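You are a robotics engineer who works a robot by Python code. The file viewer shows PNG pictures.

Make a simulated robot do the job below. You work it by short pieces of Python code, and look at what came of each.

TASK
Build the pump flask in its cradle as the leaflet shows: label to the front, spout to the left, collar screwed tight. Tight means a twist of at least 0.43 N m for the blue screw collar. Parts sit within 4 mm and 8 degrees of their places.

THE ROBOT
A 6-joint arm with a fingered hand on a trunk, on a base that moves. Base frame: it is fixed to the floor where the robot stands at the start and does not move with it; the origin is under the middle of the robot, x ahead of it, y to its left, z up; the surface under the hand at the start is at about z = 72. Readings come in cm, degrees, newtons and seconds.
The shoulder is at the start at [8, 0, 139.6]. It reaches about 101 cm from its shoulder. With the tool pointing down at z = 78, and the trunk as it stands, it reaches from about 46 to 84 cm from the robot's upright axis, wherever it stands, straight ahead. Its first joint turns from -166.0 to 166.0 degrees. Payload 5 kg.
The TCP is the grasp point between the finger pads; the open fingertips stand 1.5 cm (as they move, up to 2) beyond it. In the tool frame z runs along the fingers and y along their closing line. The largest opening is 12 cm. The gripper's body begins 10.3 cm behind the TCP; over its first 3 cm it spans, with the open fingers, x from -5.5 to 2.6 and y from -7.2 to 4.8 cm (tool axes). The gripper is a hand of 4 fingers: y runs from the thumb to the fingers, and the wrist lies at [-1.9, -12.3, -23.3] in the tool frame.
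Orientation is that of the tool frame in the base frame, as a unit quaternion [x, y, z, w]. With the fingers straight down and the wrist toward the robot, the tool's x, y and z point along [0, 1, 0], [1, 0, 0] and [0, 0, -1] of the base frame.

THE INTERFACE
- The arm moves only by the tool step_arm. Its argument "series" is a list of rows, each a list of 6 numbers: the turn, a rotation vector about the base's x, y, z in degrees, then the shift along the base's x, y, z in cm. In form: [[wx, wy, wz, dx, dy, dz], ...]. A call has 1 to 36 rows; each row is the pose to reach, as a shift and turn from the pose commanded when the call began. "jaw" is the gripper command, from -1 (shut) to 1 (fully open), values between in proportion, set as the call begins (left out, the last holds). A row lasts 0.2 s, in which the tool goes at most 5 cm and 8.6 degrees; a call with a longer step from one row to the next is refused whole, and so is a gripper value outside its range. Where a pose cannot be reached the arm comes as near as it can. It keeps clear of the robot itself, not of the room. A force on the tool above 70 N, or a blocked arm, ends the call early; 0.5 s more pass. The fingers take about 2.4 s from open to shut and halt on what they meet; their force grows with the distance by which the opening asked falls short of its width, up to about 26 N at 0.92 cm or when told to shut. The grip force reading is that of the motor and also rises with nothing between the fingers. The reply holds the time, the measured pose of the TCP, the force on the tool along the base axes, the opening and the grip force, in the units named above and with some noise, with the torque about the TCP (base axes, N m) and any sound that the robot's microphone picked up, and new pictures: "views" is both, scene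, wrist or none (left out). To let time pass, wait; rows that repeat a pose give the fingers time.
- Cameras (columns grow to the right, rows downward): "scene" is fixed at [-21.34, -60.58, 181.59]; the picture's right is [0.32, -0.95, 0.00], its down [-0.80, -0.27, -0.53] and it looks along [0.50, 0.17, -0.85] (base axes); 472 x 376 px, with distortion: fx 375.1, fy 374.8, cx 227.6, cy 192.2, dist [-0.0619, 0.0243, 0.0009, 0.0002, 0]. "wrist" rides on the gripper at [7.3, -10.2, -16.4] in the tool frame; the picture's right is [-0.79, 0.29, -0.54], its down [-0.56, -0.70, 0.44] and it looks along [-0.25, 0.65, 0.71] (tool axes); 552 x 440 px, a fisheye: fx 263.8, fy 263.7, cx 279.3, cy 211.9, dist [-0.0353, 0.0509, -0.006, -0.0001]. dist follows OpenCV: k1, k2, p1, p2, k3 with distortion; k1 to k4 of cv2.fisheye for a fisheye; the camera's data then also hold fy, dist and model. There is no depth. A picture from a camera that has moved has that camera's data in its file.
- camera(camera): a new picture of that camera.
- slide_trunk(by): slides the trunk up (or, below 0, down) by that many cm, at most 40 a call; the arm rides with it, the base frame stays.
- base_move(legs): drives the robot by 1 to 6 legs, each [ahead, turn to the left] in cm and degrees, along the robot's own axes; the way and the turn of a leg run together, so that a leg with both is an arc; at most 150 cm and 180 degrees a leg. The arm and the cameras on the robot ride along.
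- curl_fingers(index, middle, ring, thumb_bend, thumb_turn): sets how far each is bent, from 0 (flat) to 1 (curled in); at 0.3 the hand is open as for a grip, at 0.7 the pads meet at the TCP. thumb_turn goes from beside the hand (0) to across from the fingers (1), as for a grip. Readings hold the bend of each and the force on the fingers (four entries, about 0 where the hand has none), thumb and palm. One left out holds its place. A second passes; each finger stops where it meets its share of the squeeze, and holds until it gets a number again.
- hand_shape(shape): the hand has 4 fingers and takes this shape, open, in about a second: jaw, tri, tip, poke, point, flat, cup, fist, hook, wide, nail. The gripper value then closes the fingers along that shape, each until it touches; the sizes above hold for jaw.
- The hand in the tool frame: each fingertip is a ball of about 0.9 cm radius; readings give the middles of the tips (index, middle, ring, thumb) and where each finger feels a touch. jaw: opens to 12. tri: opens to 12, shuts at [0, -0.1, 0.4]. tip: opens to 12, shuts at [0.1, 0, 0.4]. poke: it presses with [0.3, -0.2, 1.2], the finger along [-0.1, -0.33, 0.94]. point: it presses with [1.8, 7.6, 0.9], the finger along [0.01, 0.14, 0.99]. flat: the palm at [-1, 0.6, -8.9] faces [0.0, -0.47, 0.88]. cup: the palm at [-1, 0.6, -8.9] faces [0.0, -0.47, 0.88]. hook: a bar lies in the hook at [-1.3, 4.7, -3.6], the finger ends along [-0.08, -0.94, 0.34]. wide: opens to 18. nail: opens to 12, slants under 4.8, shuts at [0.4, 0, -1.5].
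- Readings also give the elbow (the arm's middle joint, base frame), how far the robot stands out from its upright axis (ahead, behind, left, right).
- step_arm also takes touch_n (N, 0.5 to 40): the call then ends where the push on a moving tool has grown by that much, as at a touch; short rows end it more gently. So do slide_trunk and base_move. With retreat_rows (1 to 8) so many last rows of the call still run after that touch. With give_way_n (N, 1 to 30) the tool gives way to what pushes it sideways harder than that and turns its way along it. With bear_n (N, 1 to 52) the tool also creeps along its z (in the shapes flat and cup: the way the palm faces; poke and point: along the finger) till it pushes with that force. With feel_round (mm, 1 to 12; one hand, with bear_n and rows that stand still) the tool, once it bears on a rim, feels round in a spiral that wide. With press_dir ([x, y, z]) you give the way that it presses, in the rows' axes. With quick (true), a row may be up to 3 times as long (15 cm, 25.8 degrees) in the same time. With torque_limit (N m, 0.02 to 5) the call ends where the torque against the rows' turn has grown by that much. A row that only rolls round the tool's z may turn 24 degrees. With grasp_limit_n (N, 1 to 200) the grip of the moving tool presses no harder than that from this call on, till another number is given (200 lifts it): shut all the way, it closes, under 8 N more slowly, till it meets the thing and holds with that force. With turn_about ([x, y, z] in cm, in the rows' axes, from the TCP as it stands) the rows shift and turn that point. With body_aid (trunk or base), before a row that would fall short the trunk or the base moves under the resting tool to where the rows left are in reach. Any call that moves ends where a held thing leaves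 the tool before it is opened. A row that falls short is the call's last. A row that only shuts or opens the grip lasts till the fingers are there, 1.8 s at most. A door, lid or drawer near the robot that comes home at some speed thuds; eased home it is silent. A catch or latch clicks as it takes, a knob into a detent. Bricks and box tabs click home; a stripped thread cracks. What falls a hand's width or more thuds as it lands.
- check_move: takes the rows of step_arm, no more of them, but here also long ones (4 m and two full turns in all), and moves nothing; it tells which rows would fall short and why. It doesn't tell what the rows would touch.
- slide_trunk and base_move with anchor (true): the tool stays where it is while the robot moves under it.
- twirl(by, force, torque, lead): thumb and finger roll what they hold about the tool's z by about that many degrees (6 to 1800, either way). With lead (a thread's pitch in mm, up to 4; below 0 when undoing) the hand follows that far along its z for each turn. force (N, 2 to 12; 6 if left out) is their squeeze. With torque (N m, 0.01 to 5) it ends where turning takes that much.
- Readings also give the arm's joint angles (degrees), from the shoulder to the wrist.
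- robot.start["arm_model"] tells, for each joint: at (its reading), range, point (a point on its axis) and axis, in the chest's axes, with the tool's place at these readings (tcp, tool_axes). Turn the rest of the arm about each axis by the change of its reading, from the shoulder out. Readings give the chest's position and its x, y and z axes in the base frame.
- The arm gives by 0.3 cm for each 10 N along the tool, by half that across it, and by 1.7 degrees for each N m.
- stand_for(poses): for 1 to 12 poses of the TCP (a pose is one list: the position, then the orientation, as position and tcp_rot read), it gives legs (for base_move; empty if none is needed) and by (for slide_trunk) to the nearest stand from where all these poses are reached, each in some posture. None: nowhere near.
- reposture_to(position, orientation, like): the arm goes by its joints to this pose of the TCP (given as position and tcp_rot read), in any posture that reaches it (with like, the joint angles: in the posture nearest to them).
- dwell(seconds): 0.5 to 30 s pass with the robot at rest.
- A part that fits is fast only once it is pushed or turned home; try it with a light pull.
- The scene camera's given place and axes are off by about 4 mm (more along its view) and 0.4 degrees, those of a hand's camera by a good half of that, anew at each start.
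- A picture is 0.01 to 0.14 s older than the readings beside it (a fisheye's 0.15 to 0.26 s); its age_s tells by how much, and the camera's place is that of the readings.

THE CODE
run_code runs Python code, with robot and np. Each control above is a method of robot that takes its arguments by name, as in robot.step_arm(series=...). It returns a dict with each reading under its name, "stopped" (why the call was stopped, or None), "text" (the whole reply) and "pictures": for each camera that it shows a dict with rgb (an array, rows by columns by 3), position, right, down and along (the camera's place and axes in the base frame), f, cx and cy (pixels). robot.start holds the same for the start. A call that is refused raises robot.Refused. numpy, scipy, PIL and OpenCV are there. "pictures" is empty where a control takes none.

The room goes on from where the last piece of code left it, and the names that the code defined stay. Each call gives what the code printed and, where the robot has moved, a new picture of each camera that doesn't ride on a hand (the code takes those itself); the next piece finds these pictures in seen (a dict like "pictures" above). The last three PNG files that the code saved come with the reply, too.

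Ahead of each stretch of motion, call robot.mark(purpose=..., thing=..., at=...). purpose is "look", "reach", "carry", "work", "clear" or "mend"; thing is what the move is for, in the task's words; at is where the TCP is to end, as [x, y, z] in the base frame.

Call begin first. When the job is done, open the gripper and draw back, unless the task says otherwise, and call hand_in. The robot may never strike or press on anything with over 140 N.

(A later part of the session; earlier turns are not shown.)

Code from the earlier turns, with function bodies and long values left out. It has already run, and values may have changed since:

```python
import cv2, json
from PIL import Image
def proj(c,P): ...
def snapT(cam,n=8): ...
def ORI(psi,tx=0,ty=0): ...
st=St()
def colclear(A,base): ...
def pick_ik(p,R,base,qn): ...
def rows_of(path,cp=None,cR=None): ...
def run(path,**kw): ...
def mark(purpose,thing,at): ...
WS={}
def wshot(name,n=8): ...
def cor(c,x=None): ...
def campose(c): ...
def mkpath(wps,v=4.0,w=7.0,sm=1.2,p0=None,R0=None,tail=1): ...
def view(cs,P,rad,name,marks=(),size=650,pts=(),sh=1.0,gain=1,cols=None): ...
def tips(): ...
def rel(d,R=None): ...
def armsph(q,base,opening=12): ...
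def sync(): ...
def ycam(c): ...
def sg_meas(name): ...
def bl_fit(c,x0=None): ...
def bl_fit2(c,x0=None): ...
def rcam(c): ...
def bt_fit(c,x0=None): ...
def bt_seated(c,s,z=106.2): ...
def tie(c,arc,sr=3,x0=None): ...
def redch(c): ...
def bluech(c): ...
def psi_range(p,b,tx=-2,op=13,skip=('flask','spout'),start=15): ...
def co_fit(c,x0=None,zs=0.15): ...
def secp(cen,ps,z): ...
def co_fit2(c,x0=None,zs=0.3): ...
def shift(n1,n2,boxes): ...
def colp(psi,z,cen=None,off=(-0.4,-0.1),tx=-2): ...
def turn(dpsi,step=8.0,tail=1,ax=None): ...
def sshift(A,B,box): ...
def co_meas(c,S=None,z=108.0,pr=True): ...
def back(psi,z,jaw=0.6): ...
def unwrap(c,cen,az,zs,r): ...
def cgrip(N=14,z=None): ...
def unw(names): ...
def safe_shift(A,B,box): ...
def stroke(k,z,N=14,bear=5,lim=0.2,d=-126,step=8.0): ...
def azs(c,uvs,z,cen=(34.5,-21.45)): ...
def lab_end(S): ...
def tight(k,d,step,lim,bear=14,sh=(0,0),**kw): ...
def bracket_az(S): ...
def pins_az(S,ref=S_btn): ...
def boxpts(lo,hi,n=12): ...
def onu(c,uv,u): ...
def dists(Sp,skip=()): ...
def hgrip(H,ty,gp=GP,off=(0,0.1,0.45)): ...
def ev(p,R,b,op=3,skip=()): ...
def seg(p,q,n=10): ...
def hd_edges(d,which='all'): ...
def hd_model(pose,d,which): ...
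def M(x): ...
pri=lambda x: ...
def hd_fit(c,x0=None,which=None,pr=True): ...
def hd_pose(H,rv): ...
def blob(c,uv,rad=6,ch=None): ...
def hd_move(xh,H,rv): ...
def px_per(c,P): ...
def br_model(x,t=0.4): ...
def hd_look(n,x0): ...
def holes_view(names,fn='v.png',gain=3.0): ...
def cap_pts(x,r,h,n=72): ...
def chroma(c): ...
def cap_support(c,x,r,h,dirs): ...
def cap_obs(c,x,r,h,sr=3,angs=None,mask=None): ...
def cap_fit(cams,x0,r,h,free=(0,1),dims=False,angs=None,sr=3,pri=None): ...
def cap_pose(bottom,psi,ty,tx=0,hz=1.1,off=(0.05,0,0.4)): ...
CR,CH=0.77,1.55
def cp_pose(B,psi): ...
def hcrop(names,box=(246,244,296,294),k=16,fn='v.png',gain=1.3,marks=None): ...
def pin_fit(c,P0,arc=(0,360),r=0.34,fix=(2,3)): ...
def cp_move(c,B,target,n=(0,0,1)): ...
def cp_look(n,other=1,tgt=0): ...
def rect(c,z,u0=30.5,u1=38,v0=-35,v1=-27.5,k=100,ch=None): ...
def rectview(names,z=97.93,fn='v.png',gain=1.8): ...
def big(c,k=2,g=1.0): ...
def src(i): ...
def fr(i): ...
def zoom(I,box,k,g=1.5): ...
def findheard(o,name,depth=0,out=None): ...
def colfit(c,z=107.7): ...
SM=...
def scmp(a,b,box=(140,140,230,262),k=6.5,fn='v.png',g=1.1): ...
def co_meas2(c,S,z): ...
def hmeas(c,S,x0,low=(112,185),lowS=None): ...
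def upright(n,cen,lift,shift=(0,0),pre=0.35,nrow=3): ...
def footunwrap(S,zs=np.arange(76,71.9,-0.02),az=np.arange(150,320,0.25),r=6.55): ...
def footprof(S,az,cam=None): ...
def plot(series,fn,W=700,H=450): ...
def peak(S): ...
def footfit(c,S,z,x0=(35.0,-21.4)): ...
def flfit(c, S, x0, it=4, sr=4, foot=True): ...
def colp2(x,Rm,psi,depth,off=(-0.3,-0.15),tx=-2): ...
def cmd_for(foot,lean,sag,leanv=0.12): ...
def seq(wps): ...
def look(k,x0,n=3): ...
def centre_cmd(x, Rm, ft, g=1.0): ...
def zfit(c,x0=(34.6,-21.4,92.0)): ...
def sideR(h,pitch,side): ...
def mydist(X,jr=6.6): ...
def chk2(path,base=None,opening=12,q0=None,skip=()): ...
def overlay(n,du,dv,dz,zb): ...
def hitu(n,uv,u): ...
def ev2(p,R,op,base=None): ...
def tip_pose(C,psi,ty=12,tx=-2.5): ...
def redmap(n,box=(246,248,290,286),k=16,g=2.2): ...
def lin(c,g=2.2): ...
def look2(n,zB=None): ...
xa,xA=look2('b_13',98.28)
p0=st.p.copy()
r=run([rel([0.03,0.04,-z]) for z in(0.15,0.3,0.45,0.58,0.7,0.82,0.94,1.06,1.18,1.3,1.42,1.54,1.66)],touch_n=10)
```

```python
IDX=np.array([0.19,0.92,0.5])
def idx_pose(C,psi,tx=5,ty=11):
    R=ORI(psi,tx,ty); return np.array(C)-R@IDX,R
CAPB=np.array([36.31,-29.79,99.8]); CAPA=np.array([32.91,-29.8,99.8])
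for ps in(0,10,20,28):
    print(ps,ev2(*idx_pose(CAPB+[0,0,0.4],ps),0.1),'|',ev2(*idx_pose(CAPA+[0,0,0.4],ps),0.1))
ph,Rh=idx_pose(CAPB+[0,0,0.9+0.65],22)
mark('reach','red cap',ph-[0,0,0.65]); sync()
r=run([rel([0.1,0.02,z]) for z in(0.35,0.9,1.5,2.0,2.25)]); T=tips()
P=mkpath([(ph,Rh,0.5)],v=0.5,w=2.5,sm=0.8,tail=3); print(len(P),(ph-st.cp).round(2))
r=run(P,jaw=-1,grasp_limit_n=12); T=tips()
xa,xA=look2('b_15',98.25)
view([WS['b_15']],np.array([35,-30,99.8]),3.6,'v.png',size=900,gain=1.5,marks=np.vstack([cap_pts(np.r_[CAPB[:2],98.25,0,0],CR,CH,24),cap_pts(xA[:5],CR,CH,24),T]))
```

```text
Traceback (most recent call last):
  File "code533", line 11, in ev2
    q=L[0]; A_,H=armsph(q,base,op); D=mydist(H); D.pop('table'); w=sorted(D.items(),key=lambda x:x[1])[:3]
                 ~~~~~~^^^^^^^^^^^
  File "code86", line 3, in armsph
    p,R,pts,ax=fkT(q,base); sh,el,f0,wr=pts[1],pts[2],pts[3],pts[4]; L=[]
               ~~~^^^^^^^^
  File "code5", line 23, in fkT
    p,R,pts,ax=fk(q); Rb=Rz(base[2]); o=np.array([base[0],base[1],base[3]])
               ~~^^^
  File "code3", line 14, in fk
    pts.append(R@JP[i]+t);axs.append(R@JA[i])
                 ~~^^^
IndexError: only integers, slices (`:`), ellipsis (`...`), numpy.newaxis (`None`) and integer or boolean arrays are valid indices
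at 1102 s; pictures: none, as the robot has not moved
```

```python
IDX=[0,1,3,4,5,6]
IXT=np.array([0.19,0.92,0.5])
def idx_pose(C,psi,tx=5,ty=11):
    R=ORI(psi,tx,ty); return np.array(C)-R@IXT,R
for ps in(0,10,20,28):
    print(ps,ev2(*idx_pose(CAPB+[0,0,0.9],ps),0.1),'|',ev2(*idx_pose(CAPA+[0,0,0.9],ps),0.1))
for ps in(0,22):
    p,R=idx_pose(CAPB+[0,0,0.9],ps); print((p+R@np.array([0,-0.95,0.35])).round(2),(p+R@np.array([-0.73,-1.15,1.35])).round(2))
```

```text
0 [-1, 19, 114, 8, -101, 9] c7 [('capB', 0.2), ('capA', 0.6), ('top', 0.7)] | [-2, 15, 121, 8, -103, 9] c7 [('capA', 0.2), ('top', 0.8), ('capB', 1.9)]
10 [0, 20, 112, 15, -102, 0] c7 [('capB', 0.2), ('capA', 0.7), ('top', 0.8)] | [0, 16, 118, 15, -104, 0] c7 [('capA', 0.2), ('top', 0.6), ('capB', 1.8)]
20 [2, 22, 109, 21, -103, -8] c8 [('capB', 0.2), ('capA', 0.7), ('top', 0.8)] | [2, 18, 115, 21, -106, -8] c7 [('capA', 0.2), ('top', 0.2), ('capB', 1.8)]
28 [3, 24, 106, 25, -105, -15] c8 [('capB', 0.2), ('top', 0.7), ('capA', 0.8)] | [3, 20, 112, 25, -107, -14] c7 [('top', -0.3), ('capA', 0.2), ('capB', 1.8)]
[ 34.46 -30.01 100.97] [ 34.16 -30.53  99.87]
[ 34.67 -30.68 100.97] [ 34.59 -31.28  99.87]
at 1102 s; pictures: none, as the robot has not moved
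```

```python
ph,Rh=idx_pose(CAPB+[0,0,0.9+0.6],20)
mark('reach','red cap',ph-[0,0,0.6]); sync()
r=run([rel([0.1,0.0,z]) for z in(0.35,0.9,1.5,2.0,2.25)]); T=tips()
P=mkpath([(ph,Rh,0.5)],v=0.5,w=2.5,sm=0.8,tail=3); print(len(P),(ph-st.cp).round(2))
r=run(P,jaw=-1,grasp_limit_n=12); T=tips()
xa,xA=look2('b_15',98.25)
view([WS['b_15']],np.array([35,-30,99.8]),3.6,'v.png',size=900,gain=1.5,marks=np.vstack([cap_pts(np.r_[CAPB[:2],98.25,0,0],CR,CH,24),cap_pts(xA[:5],CR,CH,24),T]))
```

```text
t1103.3 p [ 36.62 -29.91 102.08] psi 24.0 z [-0.007, 0.182, -0.983] F [ 0.76 -0.39 -0.4 ] M [0.02 0.01 0.  ] w 2.21 g 0.0 ff [0.1, 0.0, 0.0, 0.0, 0.0, 0.2] stop: None | []
tips tool [[0.11, 2.18, 0.49], [-1.05, -0.46, -5.56], [-3.25, -0.76, -6.5], [-0.02, -2.24, 0.42]]
tips world [[38.59, -28.82, 101.71], [36.7, -32.03, 107.28], [37.34, -34.29, 107.81], [34.62, -30.74, 101.45]]
10 [-0.99 -0.33 -0.04]
t1105.8 p [ 35.77 -30.33 101.65] psi 20.1 z [-0.146, 0.154, -0.977] F [ 0.41  0.03 -0.2 ] M [ 0.    0.03 -0.01] w 0.0 g 11.9 ff [0.1, 0.0, 0.1, 0.0, 0.0, 0.0] stop: None | []
tips tool [[0.3, 0.41, 0.5], [-1.13, -0.36, -6.91], [-3.32, -0.75, -7.65], [-0.15, -0.89, 0.27]]
tips world [[36.06, -29.81, 101.22], [36.87, -32.53, 108.25], [37.32, -34.81, 108.59], [35.02, -30.71, 101.47]]
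cam tcp [ 35.81 -30.33 101.86]
cap [ 36.4  -29.67  98.25   0.     0.     0.8    1.55] [(14, 0.27)]
cap [ 36.42 -29.67  98.25  -3.92  -0.34   0.8    1.55] [(13, 0.28)]
   tool [-0.26  1.1   3.55] [-0.27  1.12  3.54] n [-0.01  0.07  1.  ]
cap [ 32.98 -29.7   98.25   0.     0.     0.77   1.55] [(36, 0.2)]
   B-A [3.42 0.03] [3.44 0.03]
at 1106 s; pictures: scene, v.png
```

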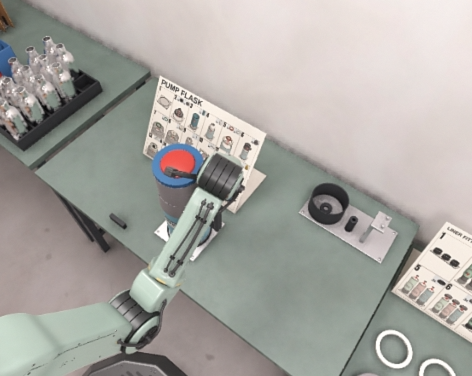

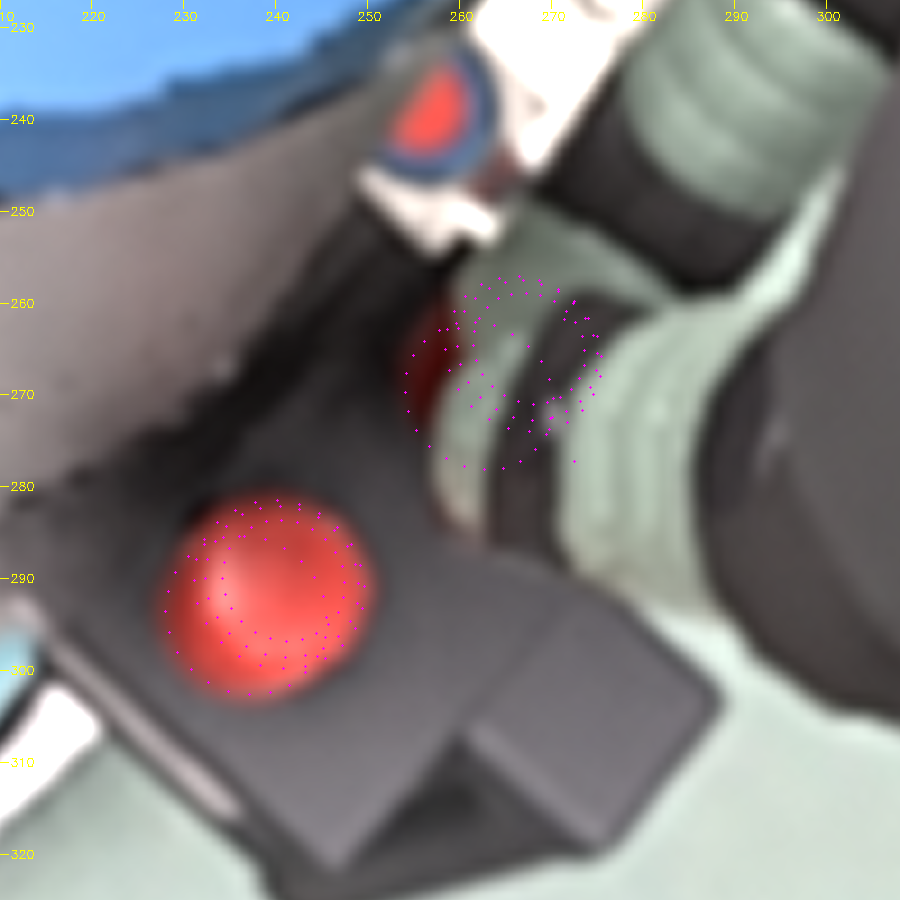

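```python
IXT=np.array([0.3,0.41,0.5])
mark('work','red cap',st.p+[0.3,0.12,-0.8]); p0=st.p.copy(); CPH=st.cp+[0.3,0.12,0]; RH=st.cR.copy()
rows=[rel([0.18,0.07,-0.05]),rel([0.3,0.12,-0.2])]+[rel([0.3,0.12,-z]) for z in np.arange(0.35,2.3,0.12)]
r=run(rows,touch_n=15); print((st.p-p0).round(2),(st.cp-CPH).round(2)); T=tips()
print([l for l in r['text'].split('\n') if 'touch' in l or 'heard' in l])
c=wshot('b_16',16); hcrop(['b_15','b_16'],box=(222,236,302,320),k=11,fn='v2.png',gain=1.6)
```

```text
>>> 1109.2 ['heard: snap']
t1109.2 p [ 35.99 -30.3  100.83] psi 20.3 z [-0.131, 0.153, -0.979] F [-0.19  0.57  3.4 ] M [0.   0.   0.01] w 0.0 g 11.6 ff [0.0, 0.0, 0.0, 0.1, 0.1, 0.0] stop: stopped in row 14: the force on the tool changed by as much as was asked; the commanded pose now lies on the row's line, as far along as the tool got | ['heard: snap']
[ 0.22  0.03 -0.82] [ 0.11 -0.07 -1.  ]
tips tool [[0.29, 0.31, 0.56], [-1.13, -0.14, -6.89], [-3.3, -0.59, -7.9], [-0.14, -0.93, 0.34]]
tips world [[36.14, -29.79, 100.39], [37.17, -32.4, 107.45], [37.59, -34.72, 108.06], [35.15, -30.65, 100.62]]
['heard: snap']
at 1109 s; pictures: scene, v2.png
```

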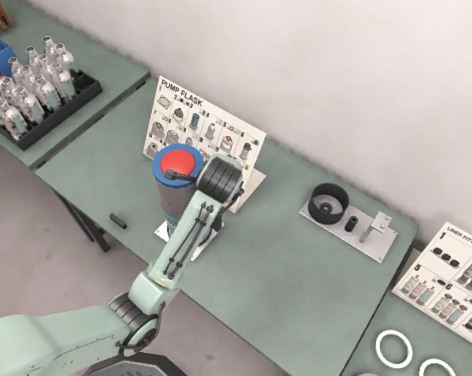

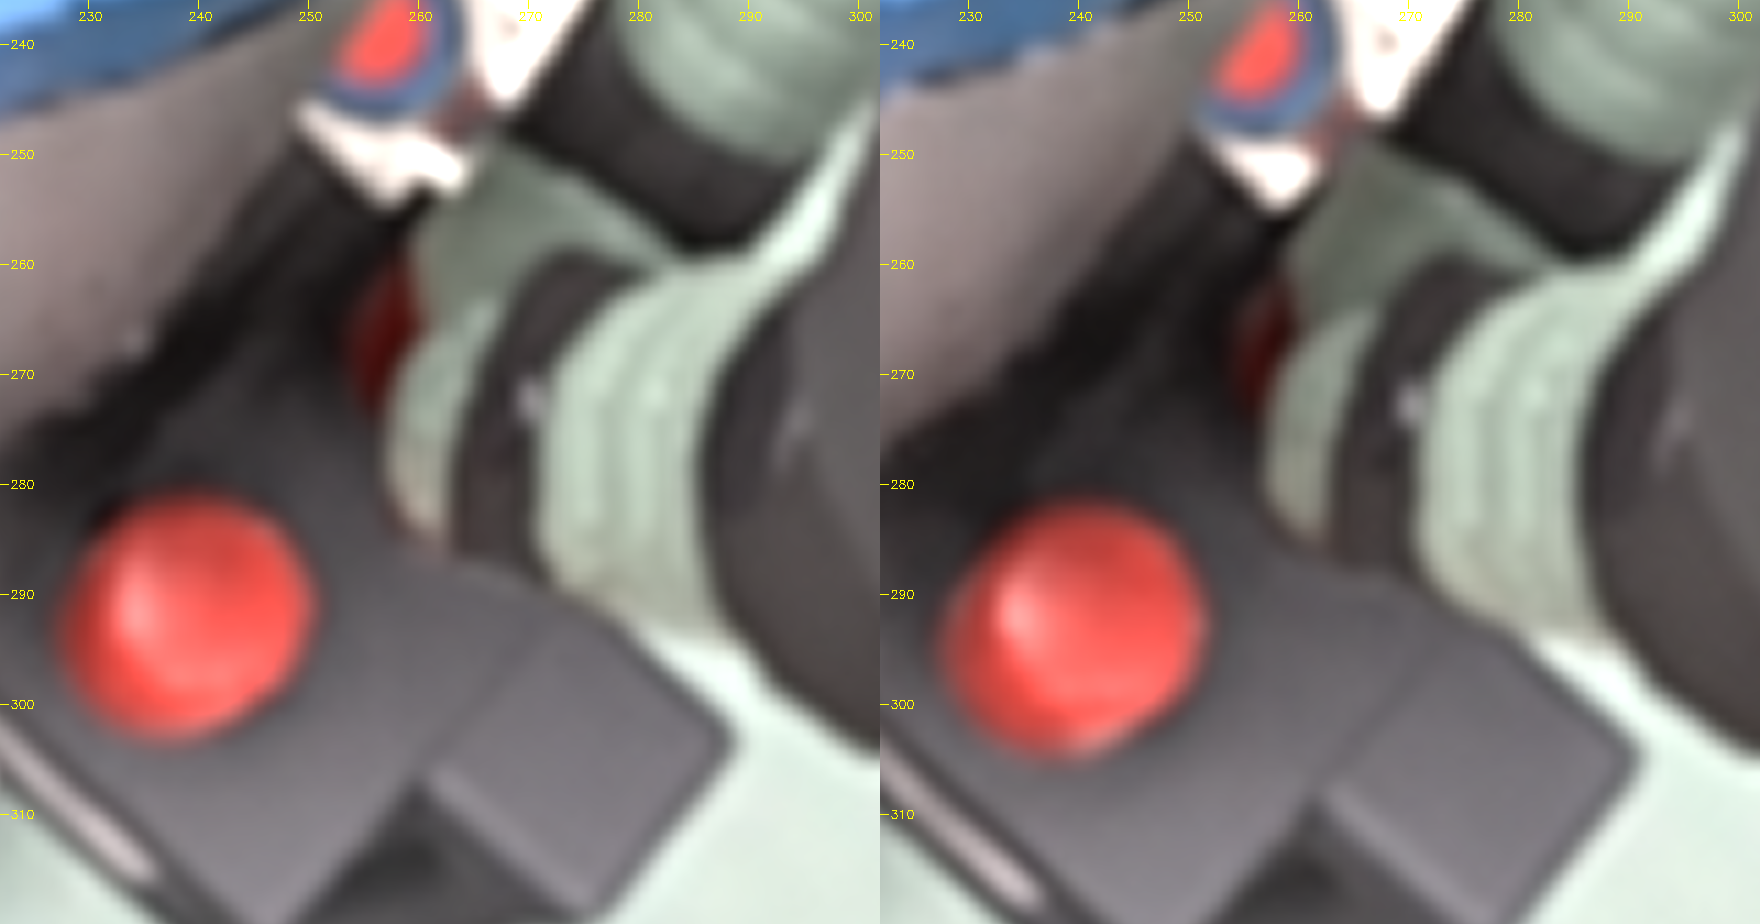

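```python
P_Bseat=st.p.copy(); sync()
CAPA=np.array([32.93,-29.76,99.8])
ph,Rh=idx_pose(CAPA+[0,0,0.9+0.55],7)
mark('reach','red cap',ph-[0,0,0.55])
P=mkpath([(st.cp+[-0.1,0,1.15],st.cR,0.6),(ph+[0.4,0,0.3],Rh,1.0),(ph,Rh,0.4)],v=0.9,w=4,sm=0.7,tail=2)
o=chk2(P,opening=0.1,skip=('capA','capB'))
r=run(P); T=tips(); c=wshot('b_17',16); pc,Rc=campose(cor(c))
xA=cap_fit([c],np.r_[CAPA[:2],98.25,0,0],CR,CH,sr=3,angs=[np.arange(140,250,5.)])
print('index cam',(pc+Rc@np.array(st.r['fingertips'][0])).round(2))
view([c],np.array([34,-30,99.8]),3.6,'v.png',size=900,gain=1.5,marks=np.vstack([cap_pts(np.r_[CAPB[:2]+[0.05,0.05],97.95,0,0],CR,CH,24),cap_pts(np.r_[CAPA[:2],98.25,0,0],CR,CH,24),T]))
```

```text
rows 11 bad [] col 7.3 maxdq 3.5 qend [  -0.   18.    0.  119.   13. -105.    3.] 
   [(('hand', 'top'), (0.6, 5)), (('hand', 'hplate'), (1.8, 0)), (('hand', 'hbar'), (2.6, 0)), (('hand', 'jacket'), (7.8, 0)), (('hand', 'harm'), (12.0, 0)), (('hand', 'spout'), (13.3, 0))]
t1111.5 p [ 32.75 -30.23 101.9 ] psi 6.8 z [-0.123, 0.184, -0.975] F [0.  0.  0.7] M [-0.03  0.01  0.01] w 0.0 g 12.2 ff [0.0, 0.0, 0.0, 0.0, 0.1, 0.1] stop: None | []
tips tool [[0.29, 0.31, 0.56], [-1.13, -0.14, -6.89], [-3.3, -0.59, -7.9], [-0.14, -0.93, 0.34]]
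tips world [[32.9, -29.72, 101.38], [33.49, -32.52, 108.42], [33.38, -34.88, 109.03], [31.74, -30.33, 101.64]]
cap [ 32.8  -29.7   98.25   0.     0.     0.77   1.55] [(17, 0.13)]
index cam [ 32.72 -29.66 101.53]
at 1112 s; pictures: scene, v.png
```

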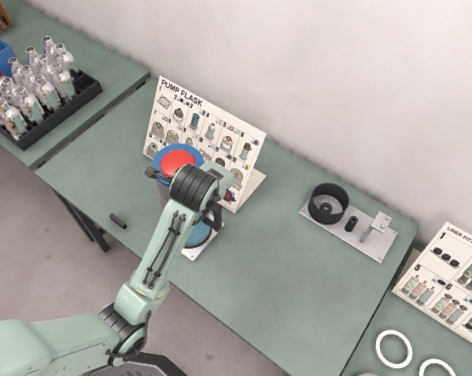

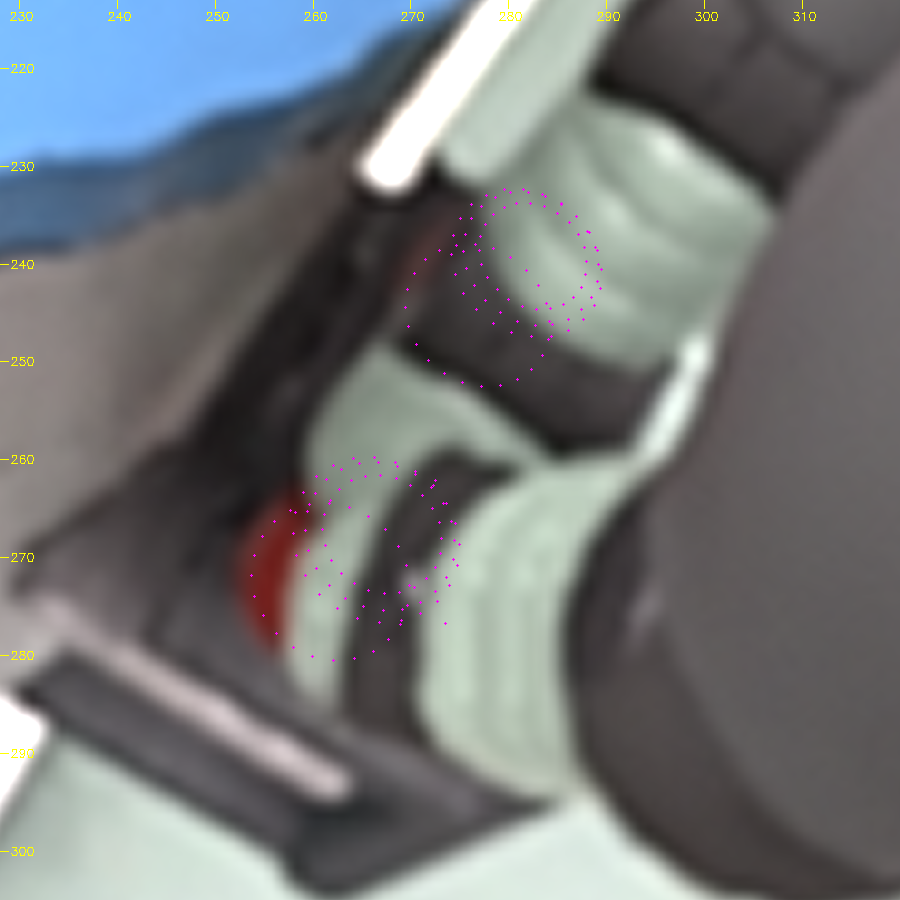

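```python
mark('work','red cap',st.p+[0,0,-1.0]); p0=st.p.copy()
rows=[rel([0.02,-0.02,-z]) for z in [0.2,0.4]+list(np.arange(0.55,2.45,0.12))]
r=run(rows,touch_n=15); print((st.p-p0).round(2)); T=tips()
print([l for l in r['text'].split('\n') if 'touch' in l or 'heard' in l])
c=wshot('b_18',16); hcrop(['b_17','b_18'],box=(222,226,302,310),k=11,fn='v2.png',gain=1.6)
```

```text
>>> 1115.0 ['heard: snap']
t1115.0 p [ 32.84 -30.35 100.99] psi 7.0 z [-0.118, 0.185, -0.976] F [0.48 1.1  3.2 ] M [ 0.05 -0.05  0.  ] w 0.0 g 11.1 ff [0.0, 0.1, 0.1, 0.1, 0.0, 0.0] stop: stopped in row 15: the force on the tool changed by as much as was asked; the commanded pose now lies on the row's line, as far along as the tool got | ['heard: snap']
[ 0.08 -0.12 -0.91]
tips tool [[0.29, 0.31, 0.56], [-1.13, -0.14, -6.89], [-3.3, -0.59, -7.9], [-0.06, -1.05, 0.39]]
tips world [[32.95, -29.88, 100.5], [33.52, -32.7, 107.53], [33.41, -35.06, 108.13], [31.66, -30.42, 100.72]]
['heard: snap']
at 1115 s; pictures: scene, v2.png
```

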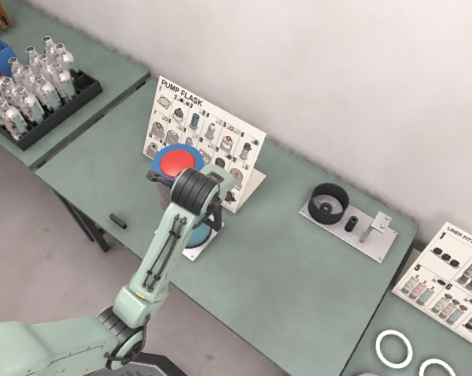

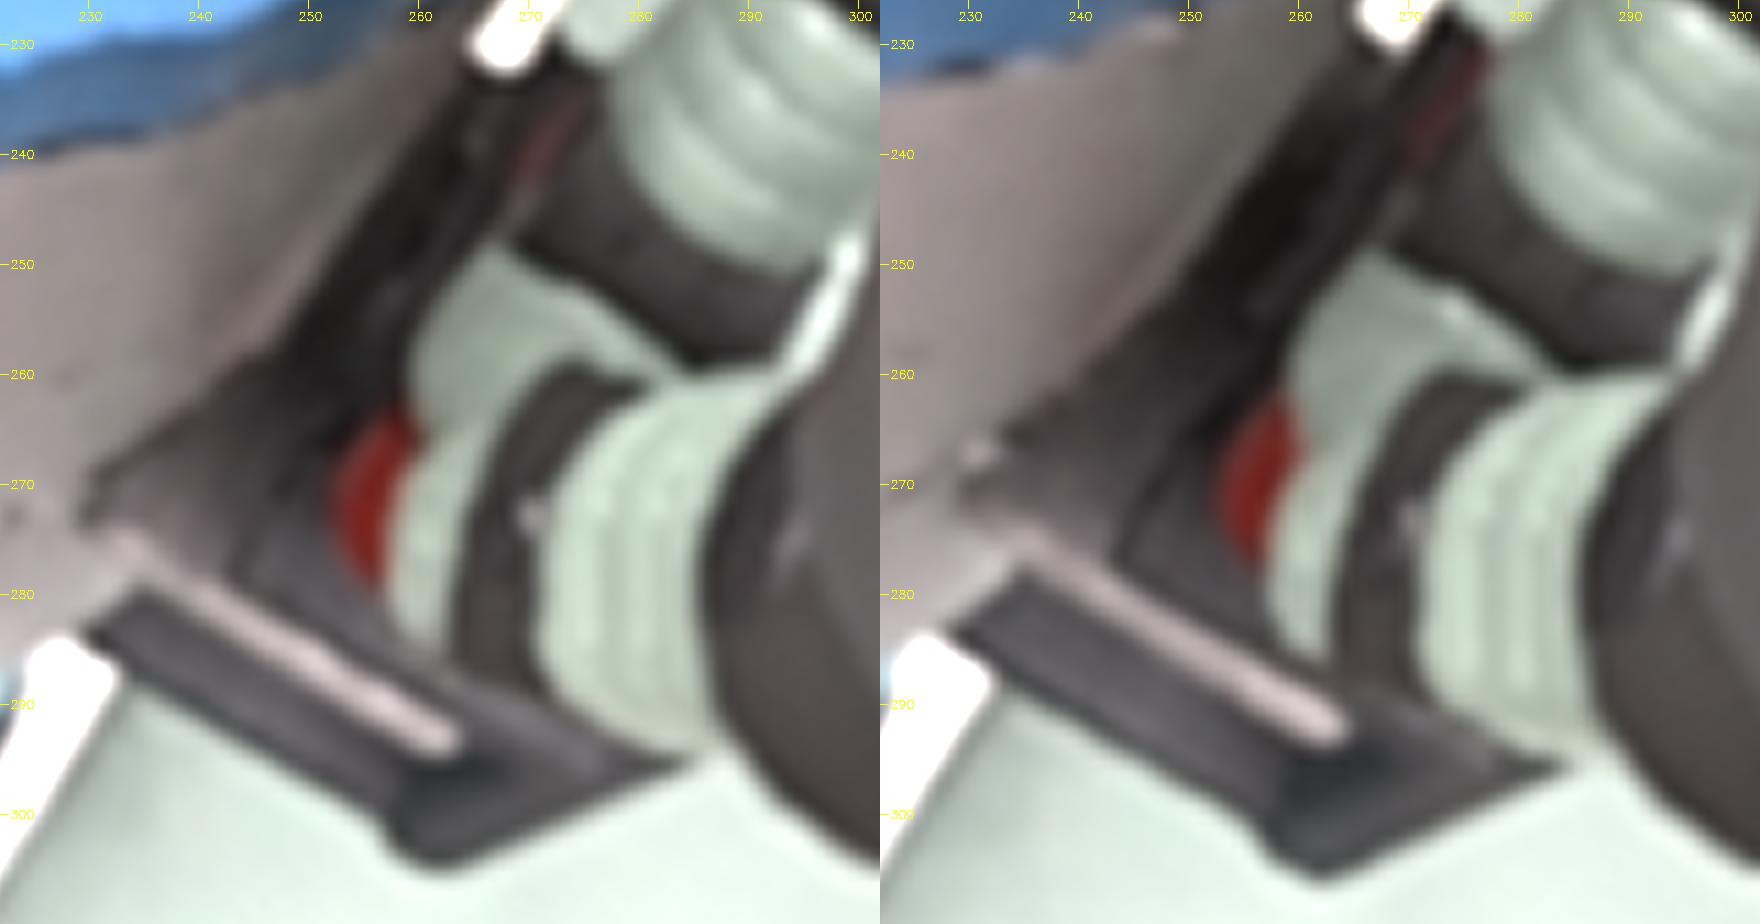

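```python
sync()
pe=np.array([23.0,-41.0,106.0]); Re=ORI(7,0,12)
P=mkpath([(st.cp+[0,-0.5,1.8],st.cR,1.2),(st.cp+[-1.5,-5,3.6],st.cR,2.2),(pe,Re,3.0)],v=2.6,w=5,sm=0.8,tail=2)
q=st.q.copy(); worst=9
for i,(p_,R_) in enumerate(P):
    q=pick_ik(p_,R_,st.base,q); op=min(12,1.0*(i+2)); A_,H=armsph(q,st.base,op); D=mydist(H); w=sorted(D.items(),key=lambda x:x[1])[:3]; print(i,op,[(k,round(v,1)) for k,v in w],round(colclear(A_,st.base),1))
    worst=min(worst,D['top'])
t=robot.check_move(series=rows_of(P))['text']; print(t[:100])
if t.startswith('every') and worst>0.3:
    mark('clear','pump flask',pe)
    r=run(P[:3]); r=run(P[3:],jaw=1,grasp_limit_n=200)
    c=wshot('fin',24); S=SM[60]=snapT('scene',24); print('lab_end',lab_end(S))
    view([S,c],np.array([34.5,-24,92]),19,'v.png',size=900,gain=1.3)
    view([S,c],np.array([34.5,-30,98.5]),4.5,'v2.png',size=900,gain=1.5)
```

```text
0 2.0 [('capB', 0.4), ('capA', 0.4), ('top', 0.7)] 7.3
1 3.0 [('capB', 0.7), ('top', 0.9), ('capA', 1.2)] 7.3
2 4.0 [('capB', 1.6), ('top', 1.7), ('capA', 2.1)] 7.4
3 5.0 [('capB', 2.9), ('top', 3.2), ('capA', 3.2)] 7.4
4 6.0 [('capB', 4.5), ('capA', 4.6), ('hplate', 4.9)] 7.4
5 7.0 [('hplate', 5.6), ('hbar', 5.9), ('capA', 6.1)] 7.3
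6 8.0 [('hplate', 6.7), ('hbar', 6.9), ('capA', 7.6)] 7.1
7 9.0 [('hplate', 7.8), ('hbar', 8.4), ('capA', 9.3)] 6.9
8 10.0 [('hplate', 8.8), ('hbar', 9.5), ('capA', 10.4)] 6.8
9 11.0 [('hplate', 9.0), ('hbar', 9.7), ('capA', 10.7)] 6.8
10 12 [('hplate', 8.9), ('hbar', 9.5), ('capA', 10.5)] 6.8
11 12 [('hplate', 8.9), ('hbar', 9.5), ('capA', 10.5)] 6.8
every row is in reach
fingertips at the last pose, as now bent (base frame): [[9.4, -45.5, 105.4], [
t1116.1 p [ 32.55 -31.35 102.75] psi 6.9 z [-0.12, 0.184, -0.976] F [-0.06  0.19 -0.1 ] M [-0.03 -0.01 -0.02] w 0.0 g 12.2 ff [0.1, 0.0, 0.0, 0.0, 0.0, 0.0] stop: None | []
t1117.9 p [ 22.79 -40.83 105.68] psi 6.7 z [-0.032, 0.207, -0.978] F [-0.7  -0.12  0.6 ] M [-0.03  0.01  0.01] w 11.72 g 0.0 ff [0.0, 0.0, 0.1, 0.1, 0.0, 0.0] stop: None | []
lab_end 217.0
at 1118 s; pictures: scene, v.png, v2.png
```

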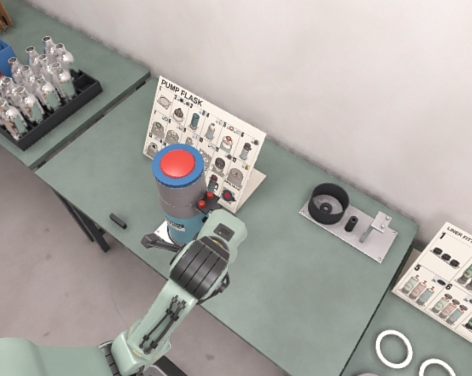

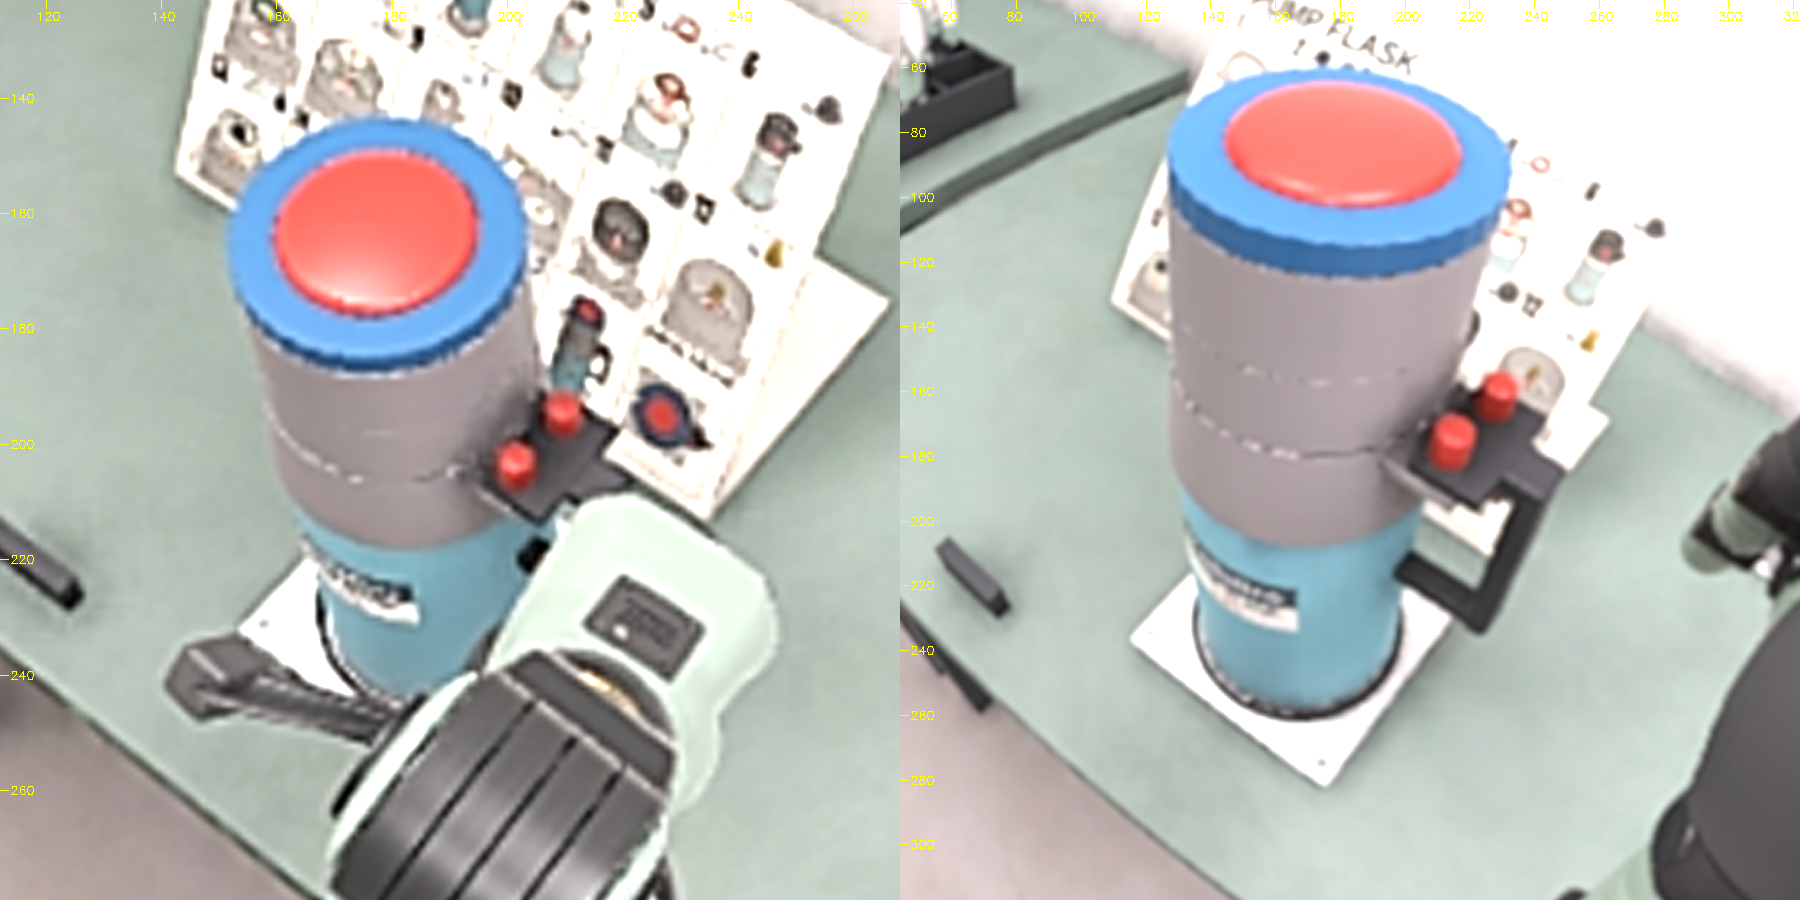

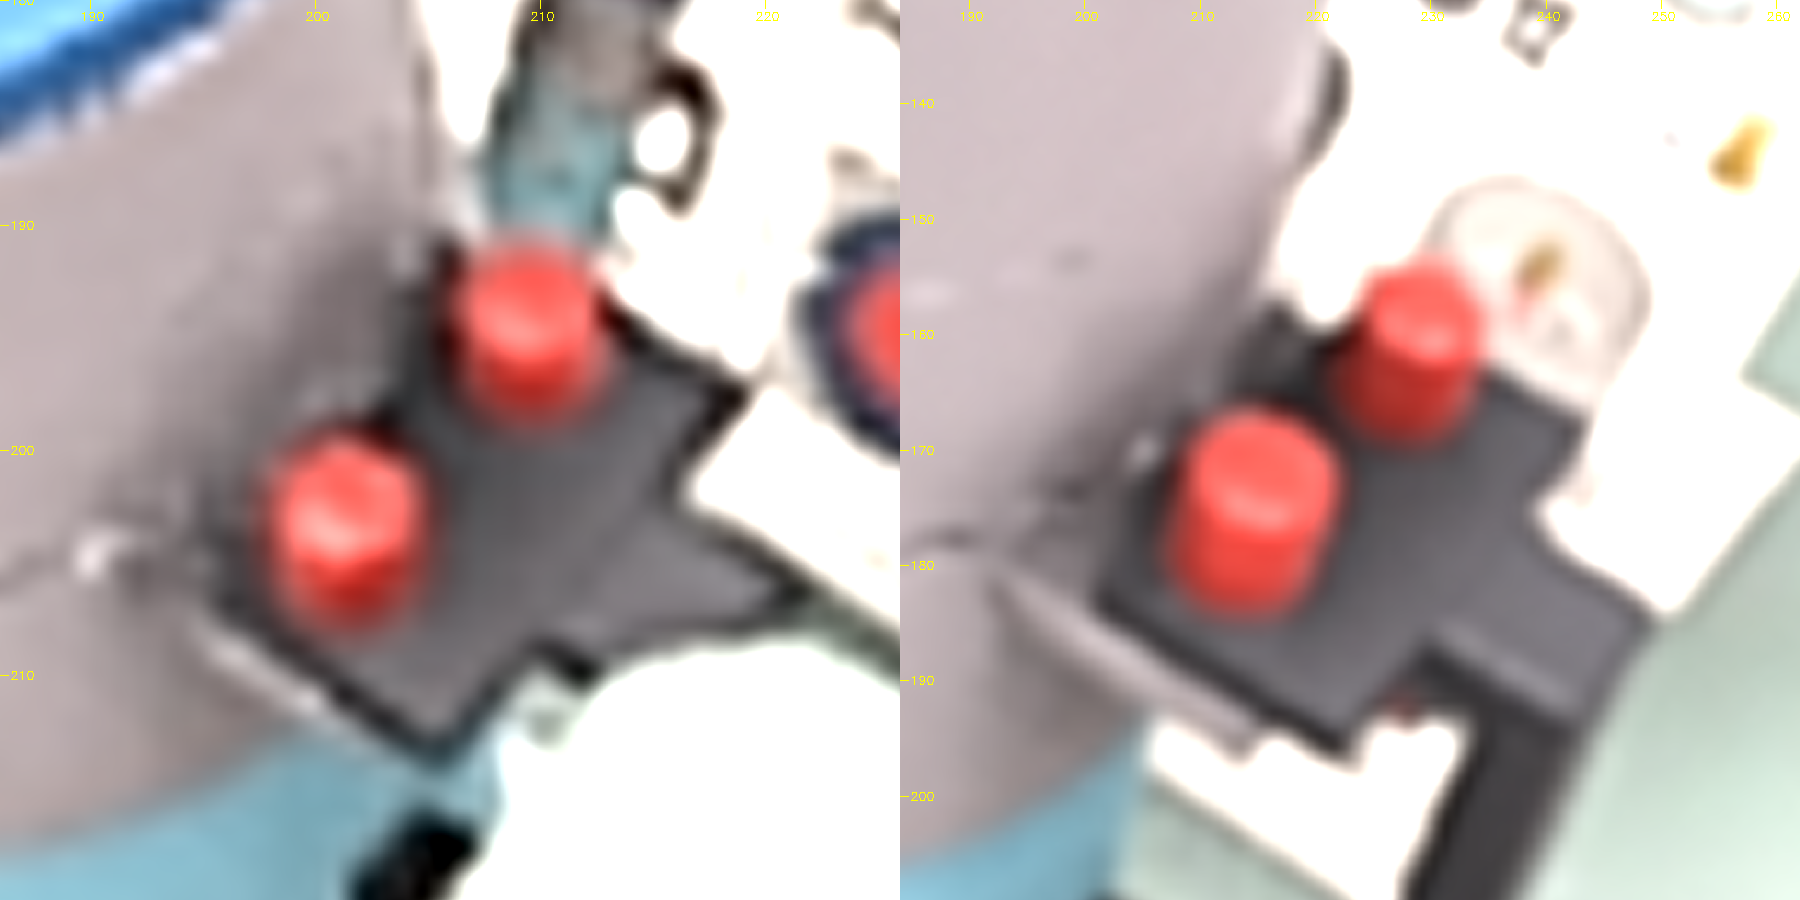

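```python
c=WS['fin']; S=SM[60]
print('before press, scene:'); x0=cap_fit([SM[57]],np.r_[32.9,-29.8,98.2,0,0],CR,CH,free=(1,2),sr=2)
print('after, scene:'); x1=cap_fit([S],np.r_[32.9,-29.8,97.9,0,0],CR,CH,free=(1,2),sr=2); x2=cap_fit([S],np.r_[36.3,-29.8,97.9,0,0],CR,CH,free=(1,2),sr=2)
print('after, wrist:'); cap_fit([c],np.r_[32.9,-29.8,97.9,0,0],CR,CH,free=(1,2),sr=3); cap_fit([lin(c)],np.r_[36.3,-29.8,97.9,0,0],0.8,CH,free=(1,2),sr=3)
sp=np.array([34.5,-13.3,100.0]); vis=[]
for n in list(WS.keys())[-72:]:
    cc=cor(WS[n]); d=cc['position']-sp; uv=proj(cc,sp)
    # line of sight must miss the flask
    t_=np.linspace(0.02,1,50)[:,None]; L=sp+t_*d; hid=((np.hypot(L[:,0]-34.65,L[:,1]+21.4)<6.6)&(L[:,2]<108)).any()
    if not hid and 20<uv[0]<530 and 20<uv[1]<420: vis.append(n)
print(vis)
sel=vis[-12:][::2] if len(vis)>6 else vis
view([WS[n] for n in sel],sp,8,'v.png',size=520,gain=1.5,marks=np.array([sp]),cols=3); print(sel)
Image.fromarray(cv2.resize(np.clip(S['rgb'],0,255).astype(np.uint8),(1416,1128),interpolation=cv2.INTER_CUBIC)).save('s.png')
```

```text
before press, scene:
cap [ 32.9  -29.77  98.33   0.     0.     0.77   1.55] [(36, 0.11)]
after, scene:
cap [ 32.9  -29.8   98.23   0.     0.     0.77   1.55] [(36, 0.11)]
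cap [ 36.3  -29.75  98.15   0.     0.     0.77   1.55] [(36, 0.1)]
after, wrist:
cap [ 32.9  -29.59  97.84   0.     0.     0.77   1.55] [(36, 0.11)]
cap [ 36.3  -29.56  97.96   0.     0.     0.8    1.55] [(36, 0.55)]
['m0', 'm1', 'm2', 'm3', 'm4', 'm5', 'm6', 'm7', 'm8', 'm9', 'm10', 'm11', 'm12', 'm14', 'm15', 'm16', 'm18', 'm19', 'm20', 'm21', 'm22', 'm23', 'm24', 'm25', 'm26', 'm27', 'm28', 'm29', 'm30', 'm31', 'm32', 'm33', 'm34', 'm35', 'm36', 'm37', 'm40', 'm41', 'm42', 'm43', 'm44', 'm45', 'm47', 'j0', 'j1', 'j2', 'j3', 'j4', 'j5', 'j6', 'j7', 'b_0']
['m44', 'm47', 'j1', 'j3', 'j5', 'j7']
at 1118 s; pictures: v.png, s.png
```

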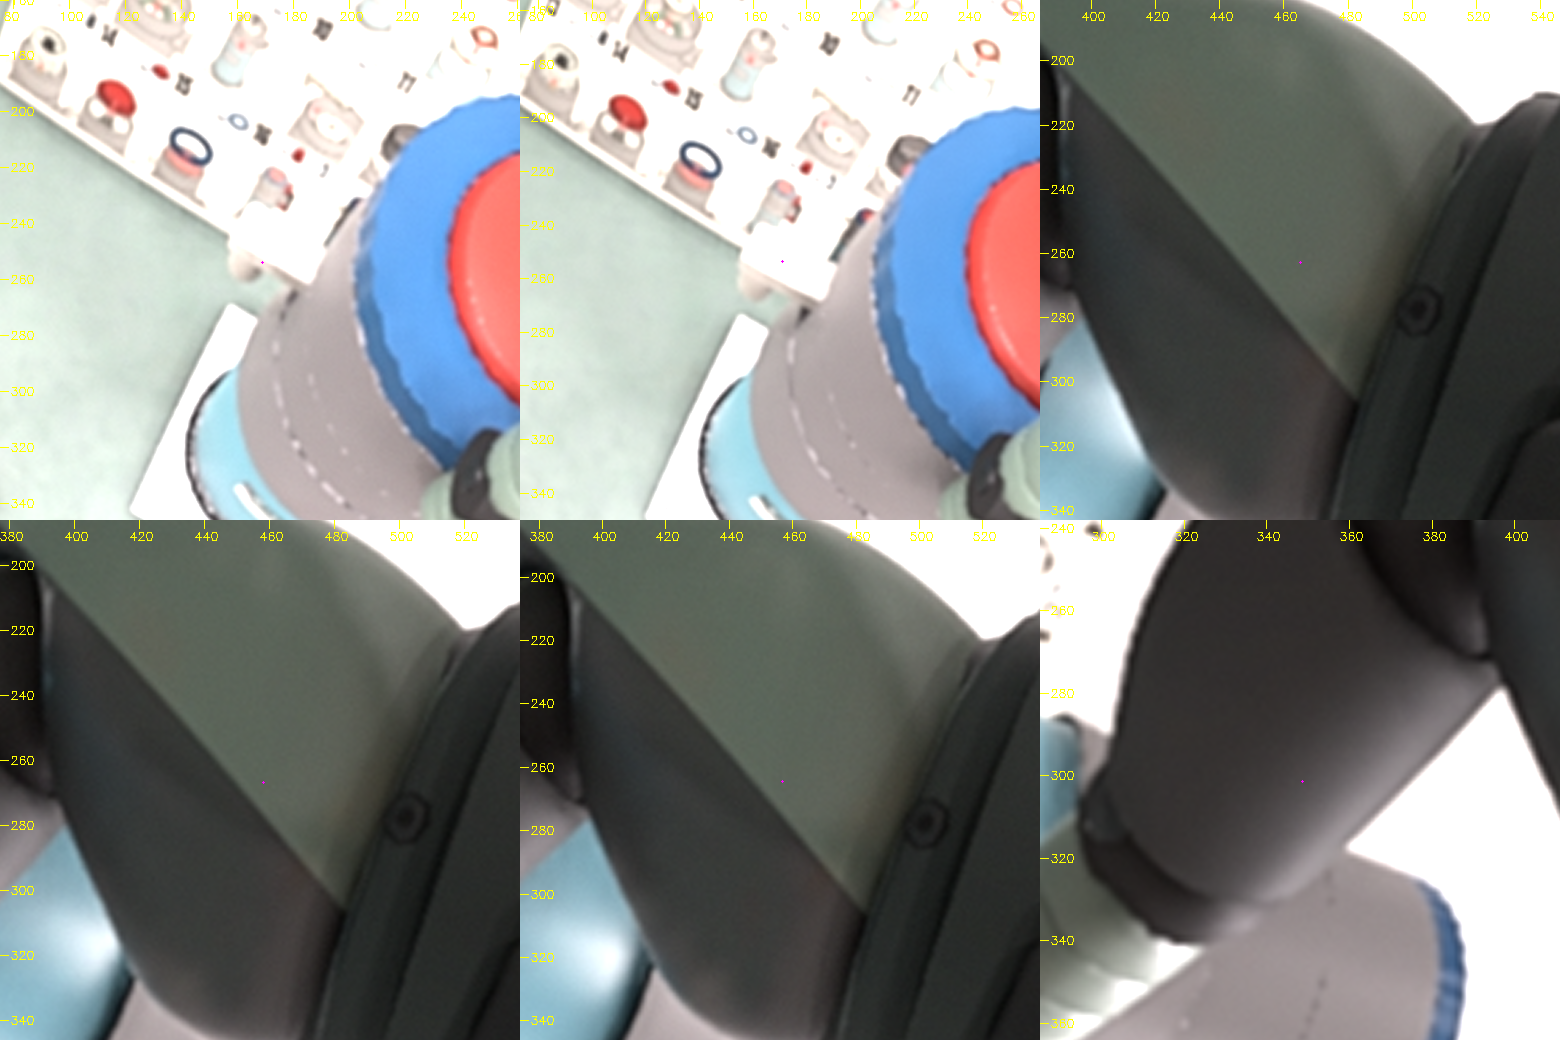

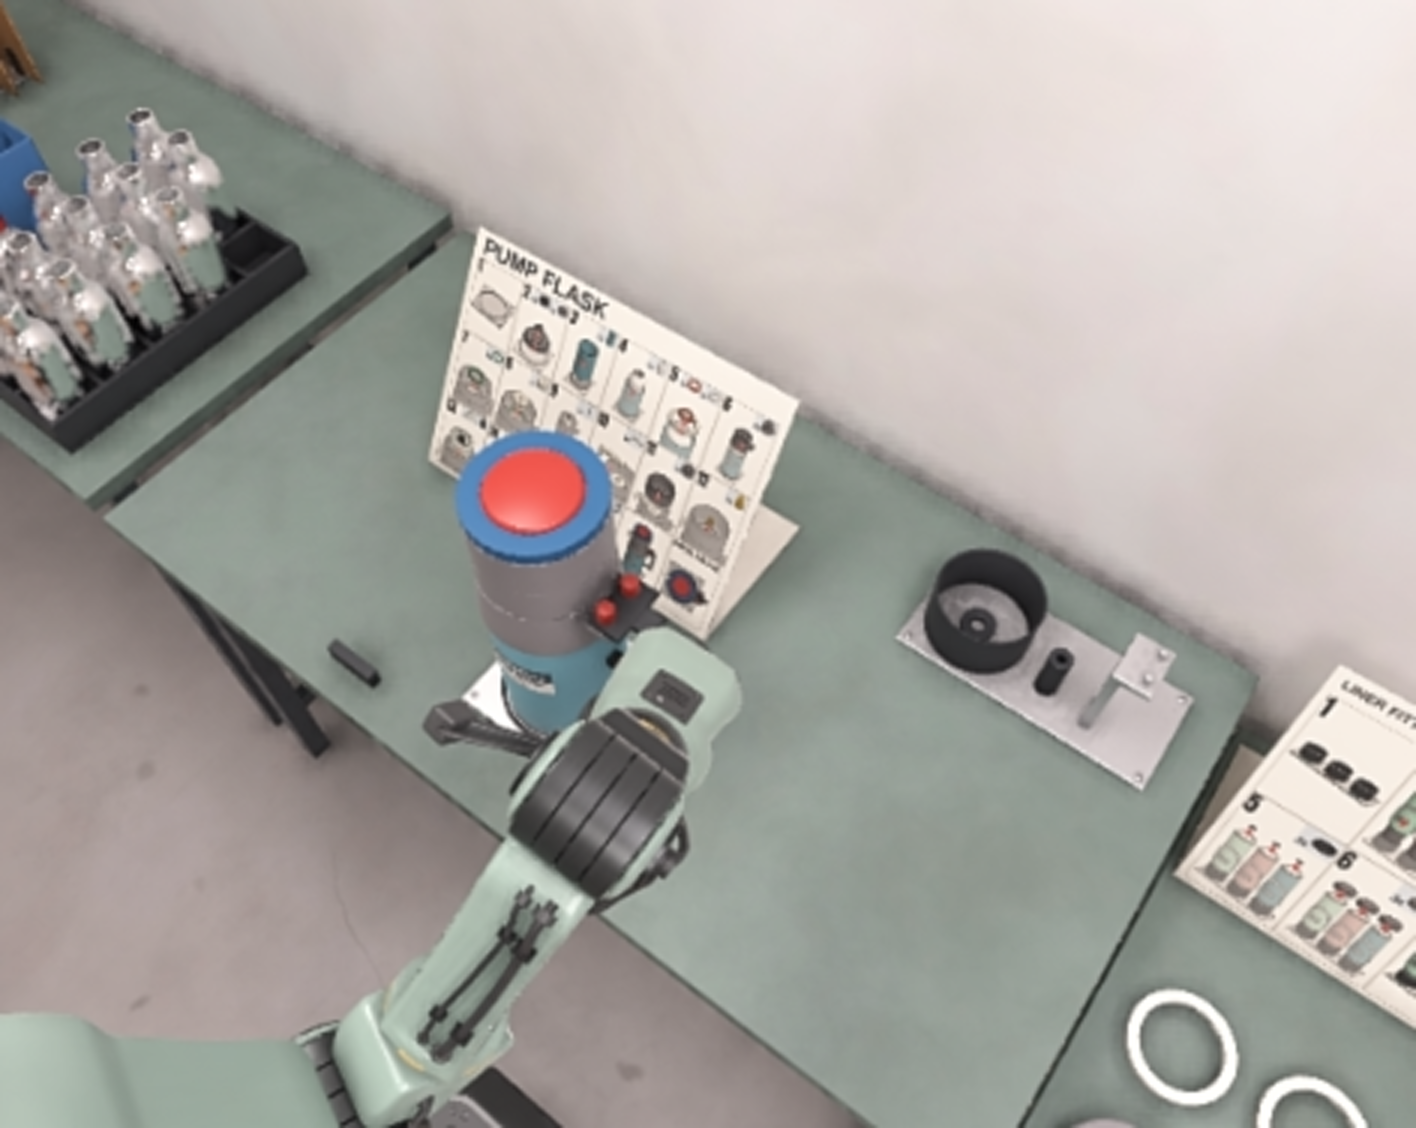

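Request:
hand_in()

```text
Handed in.
```

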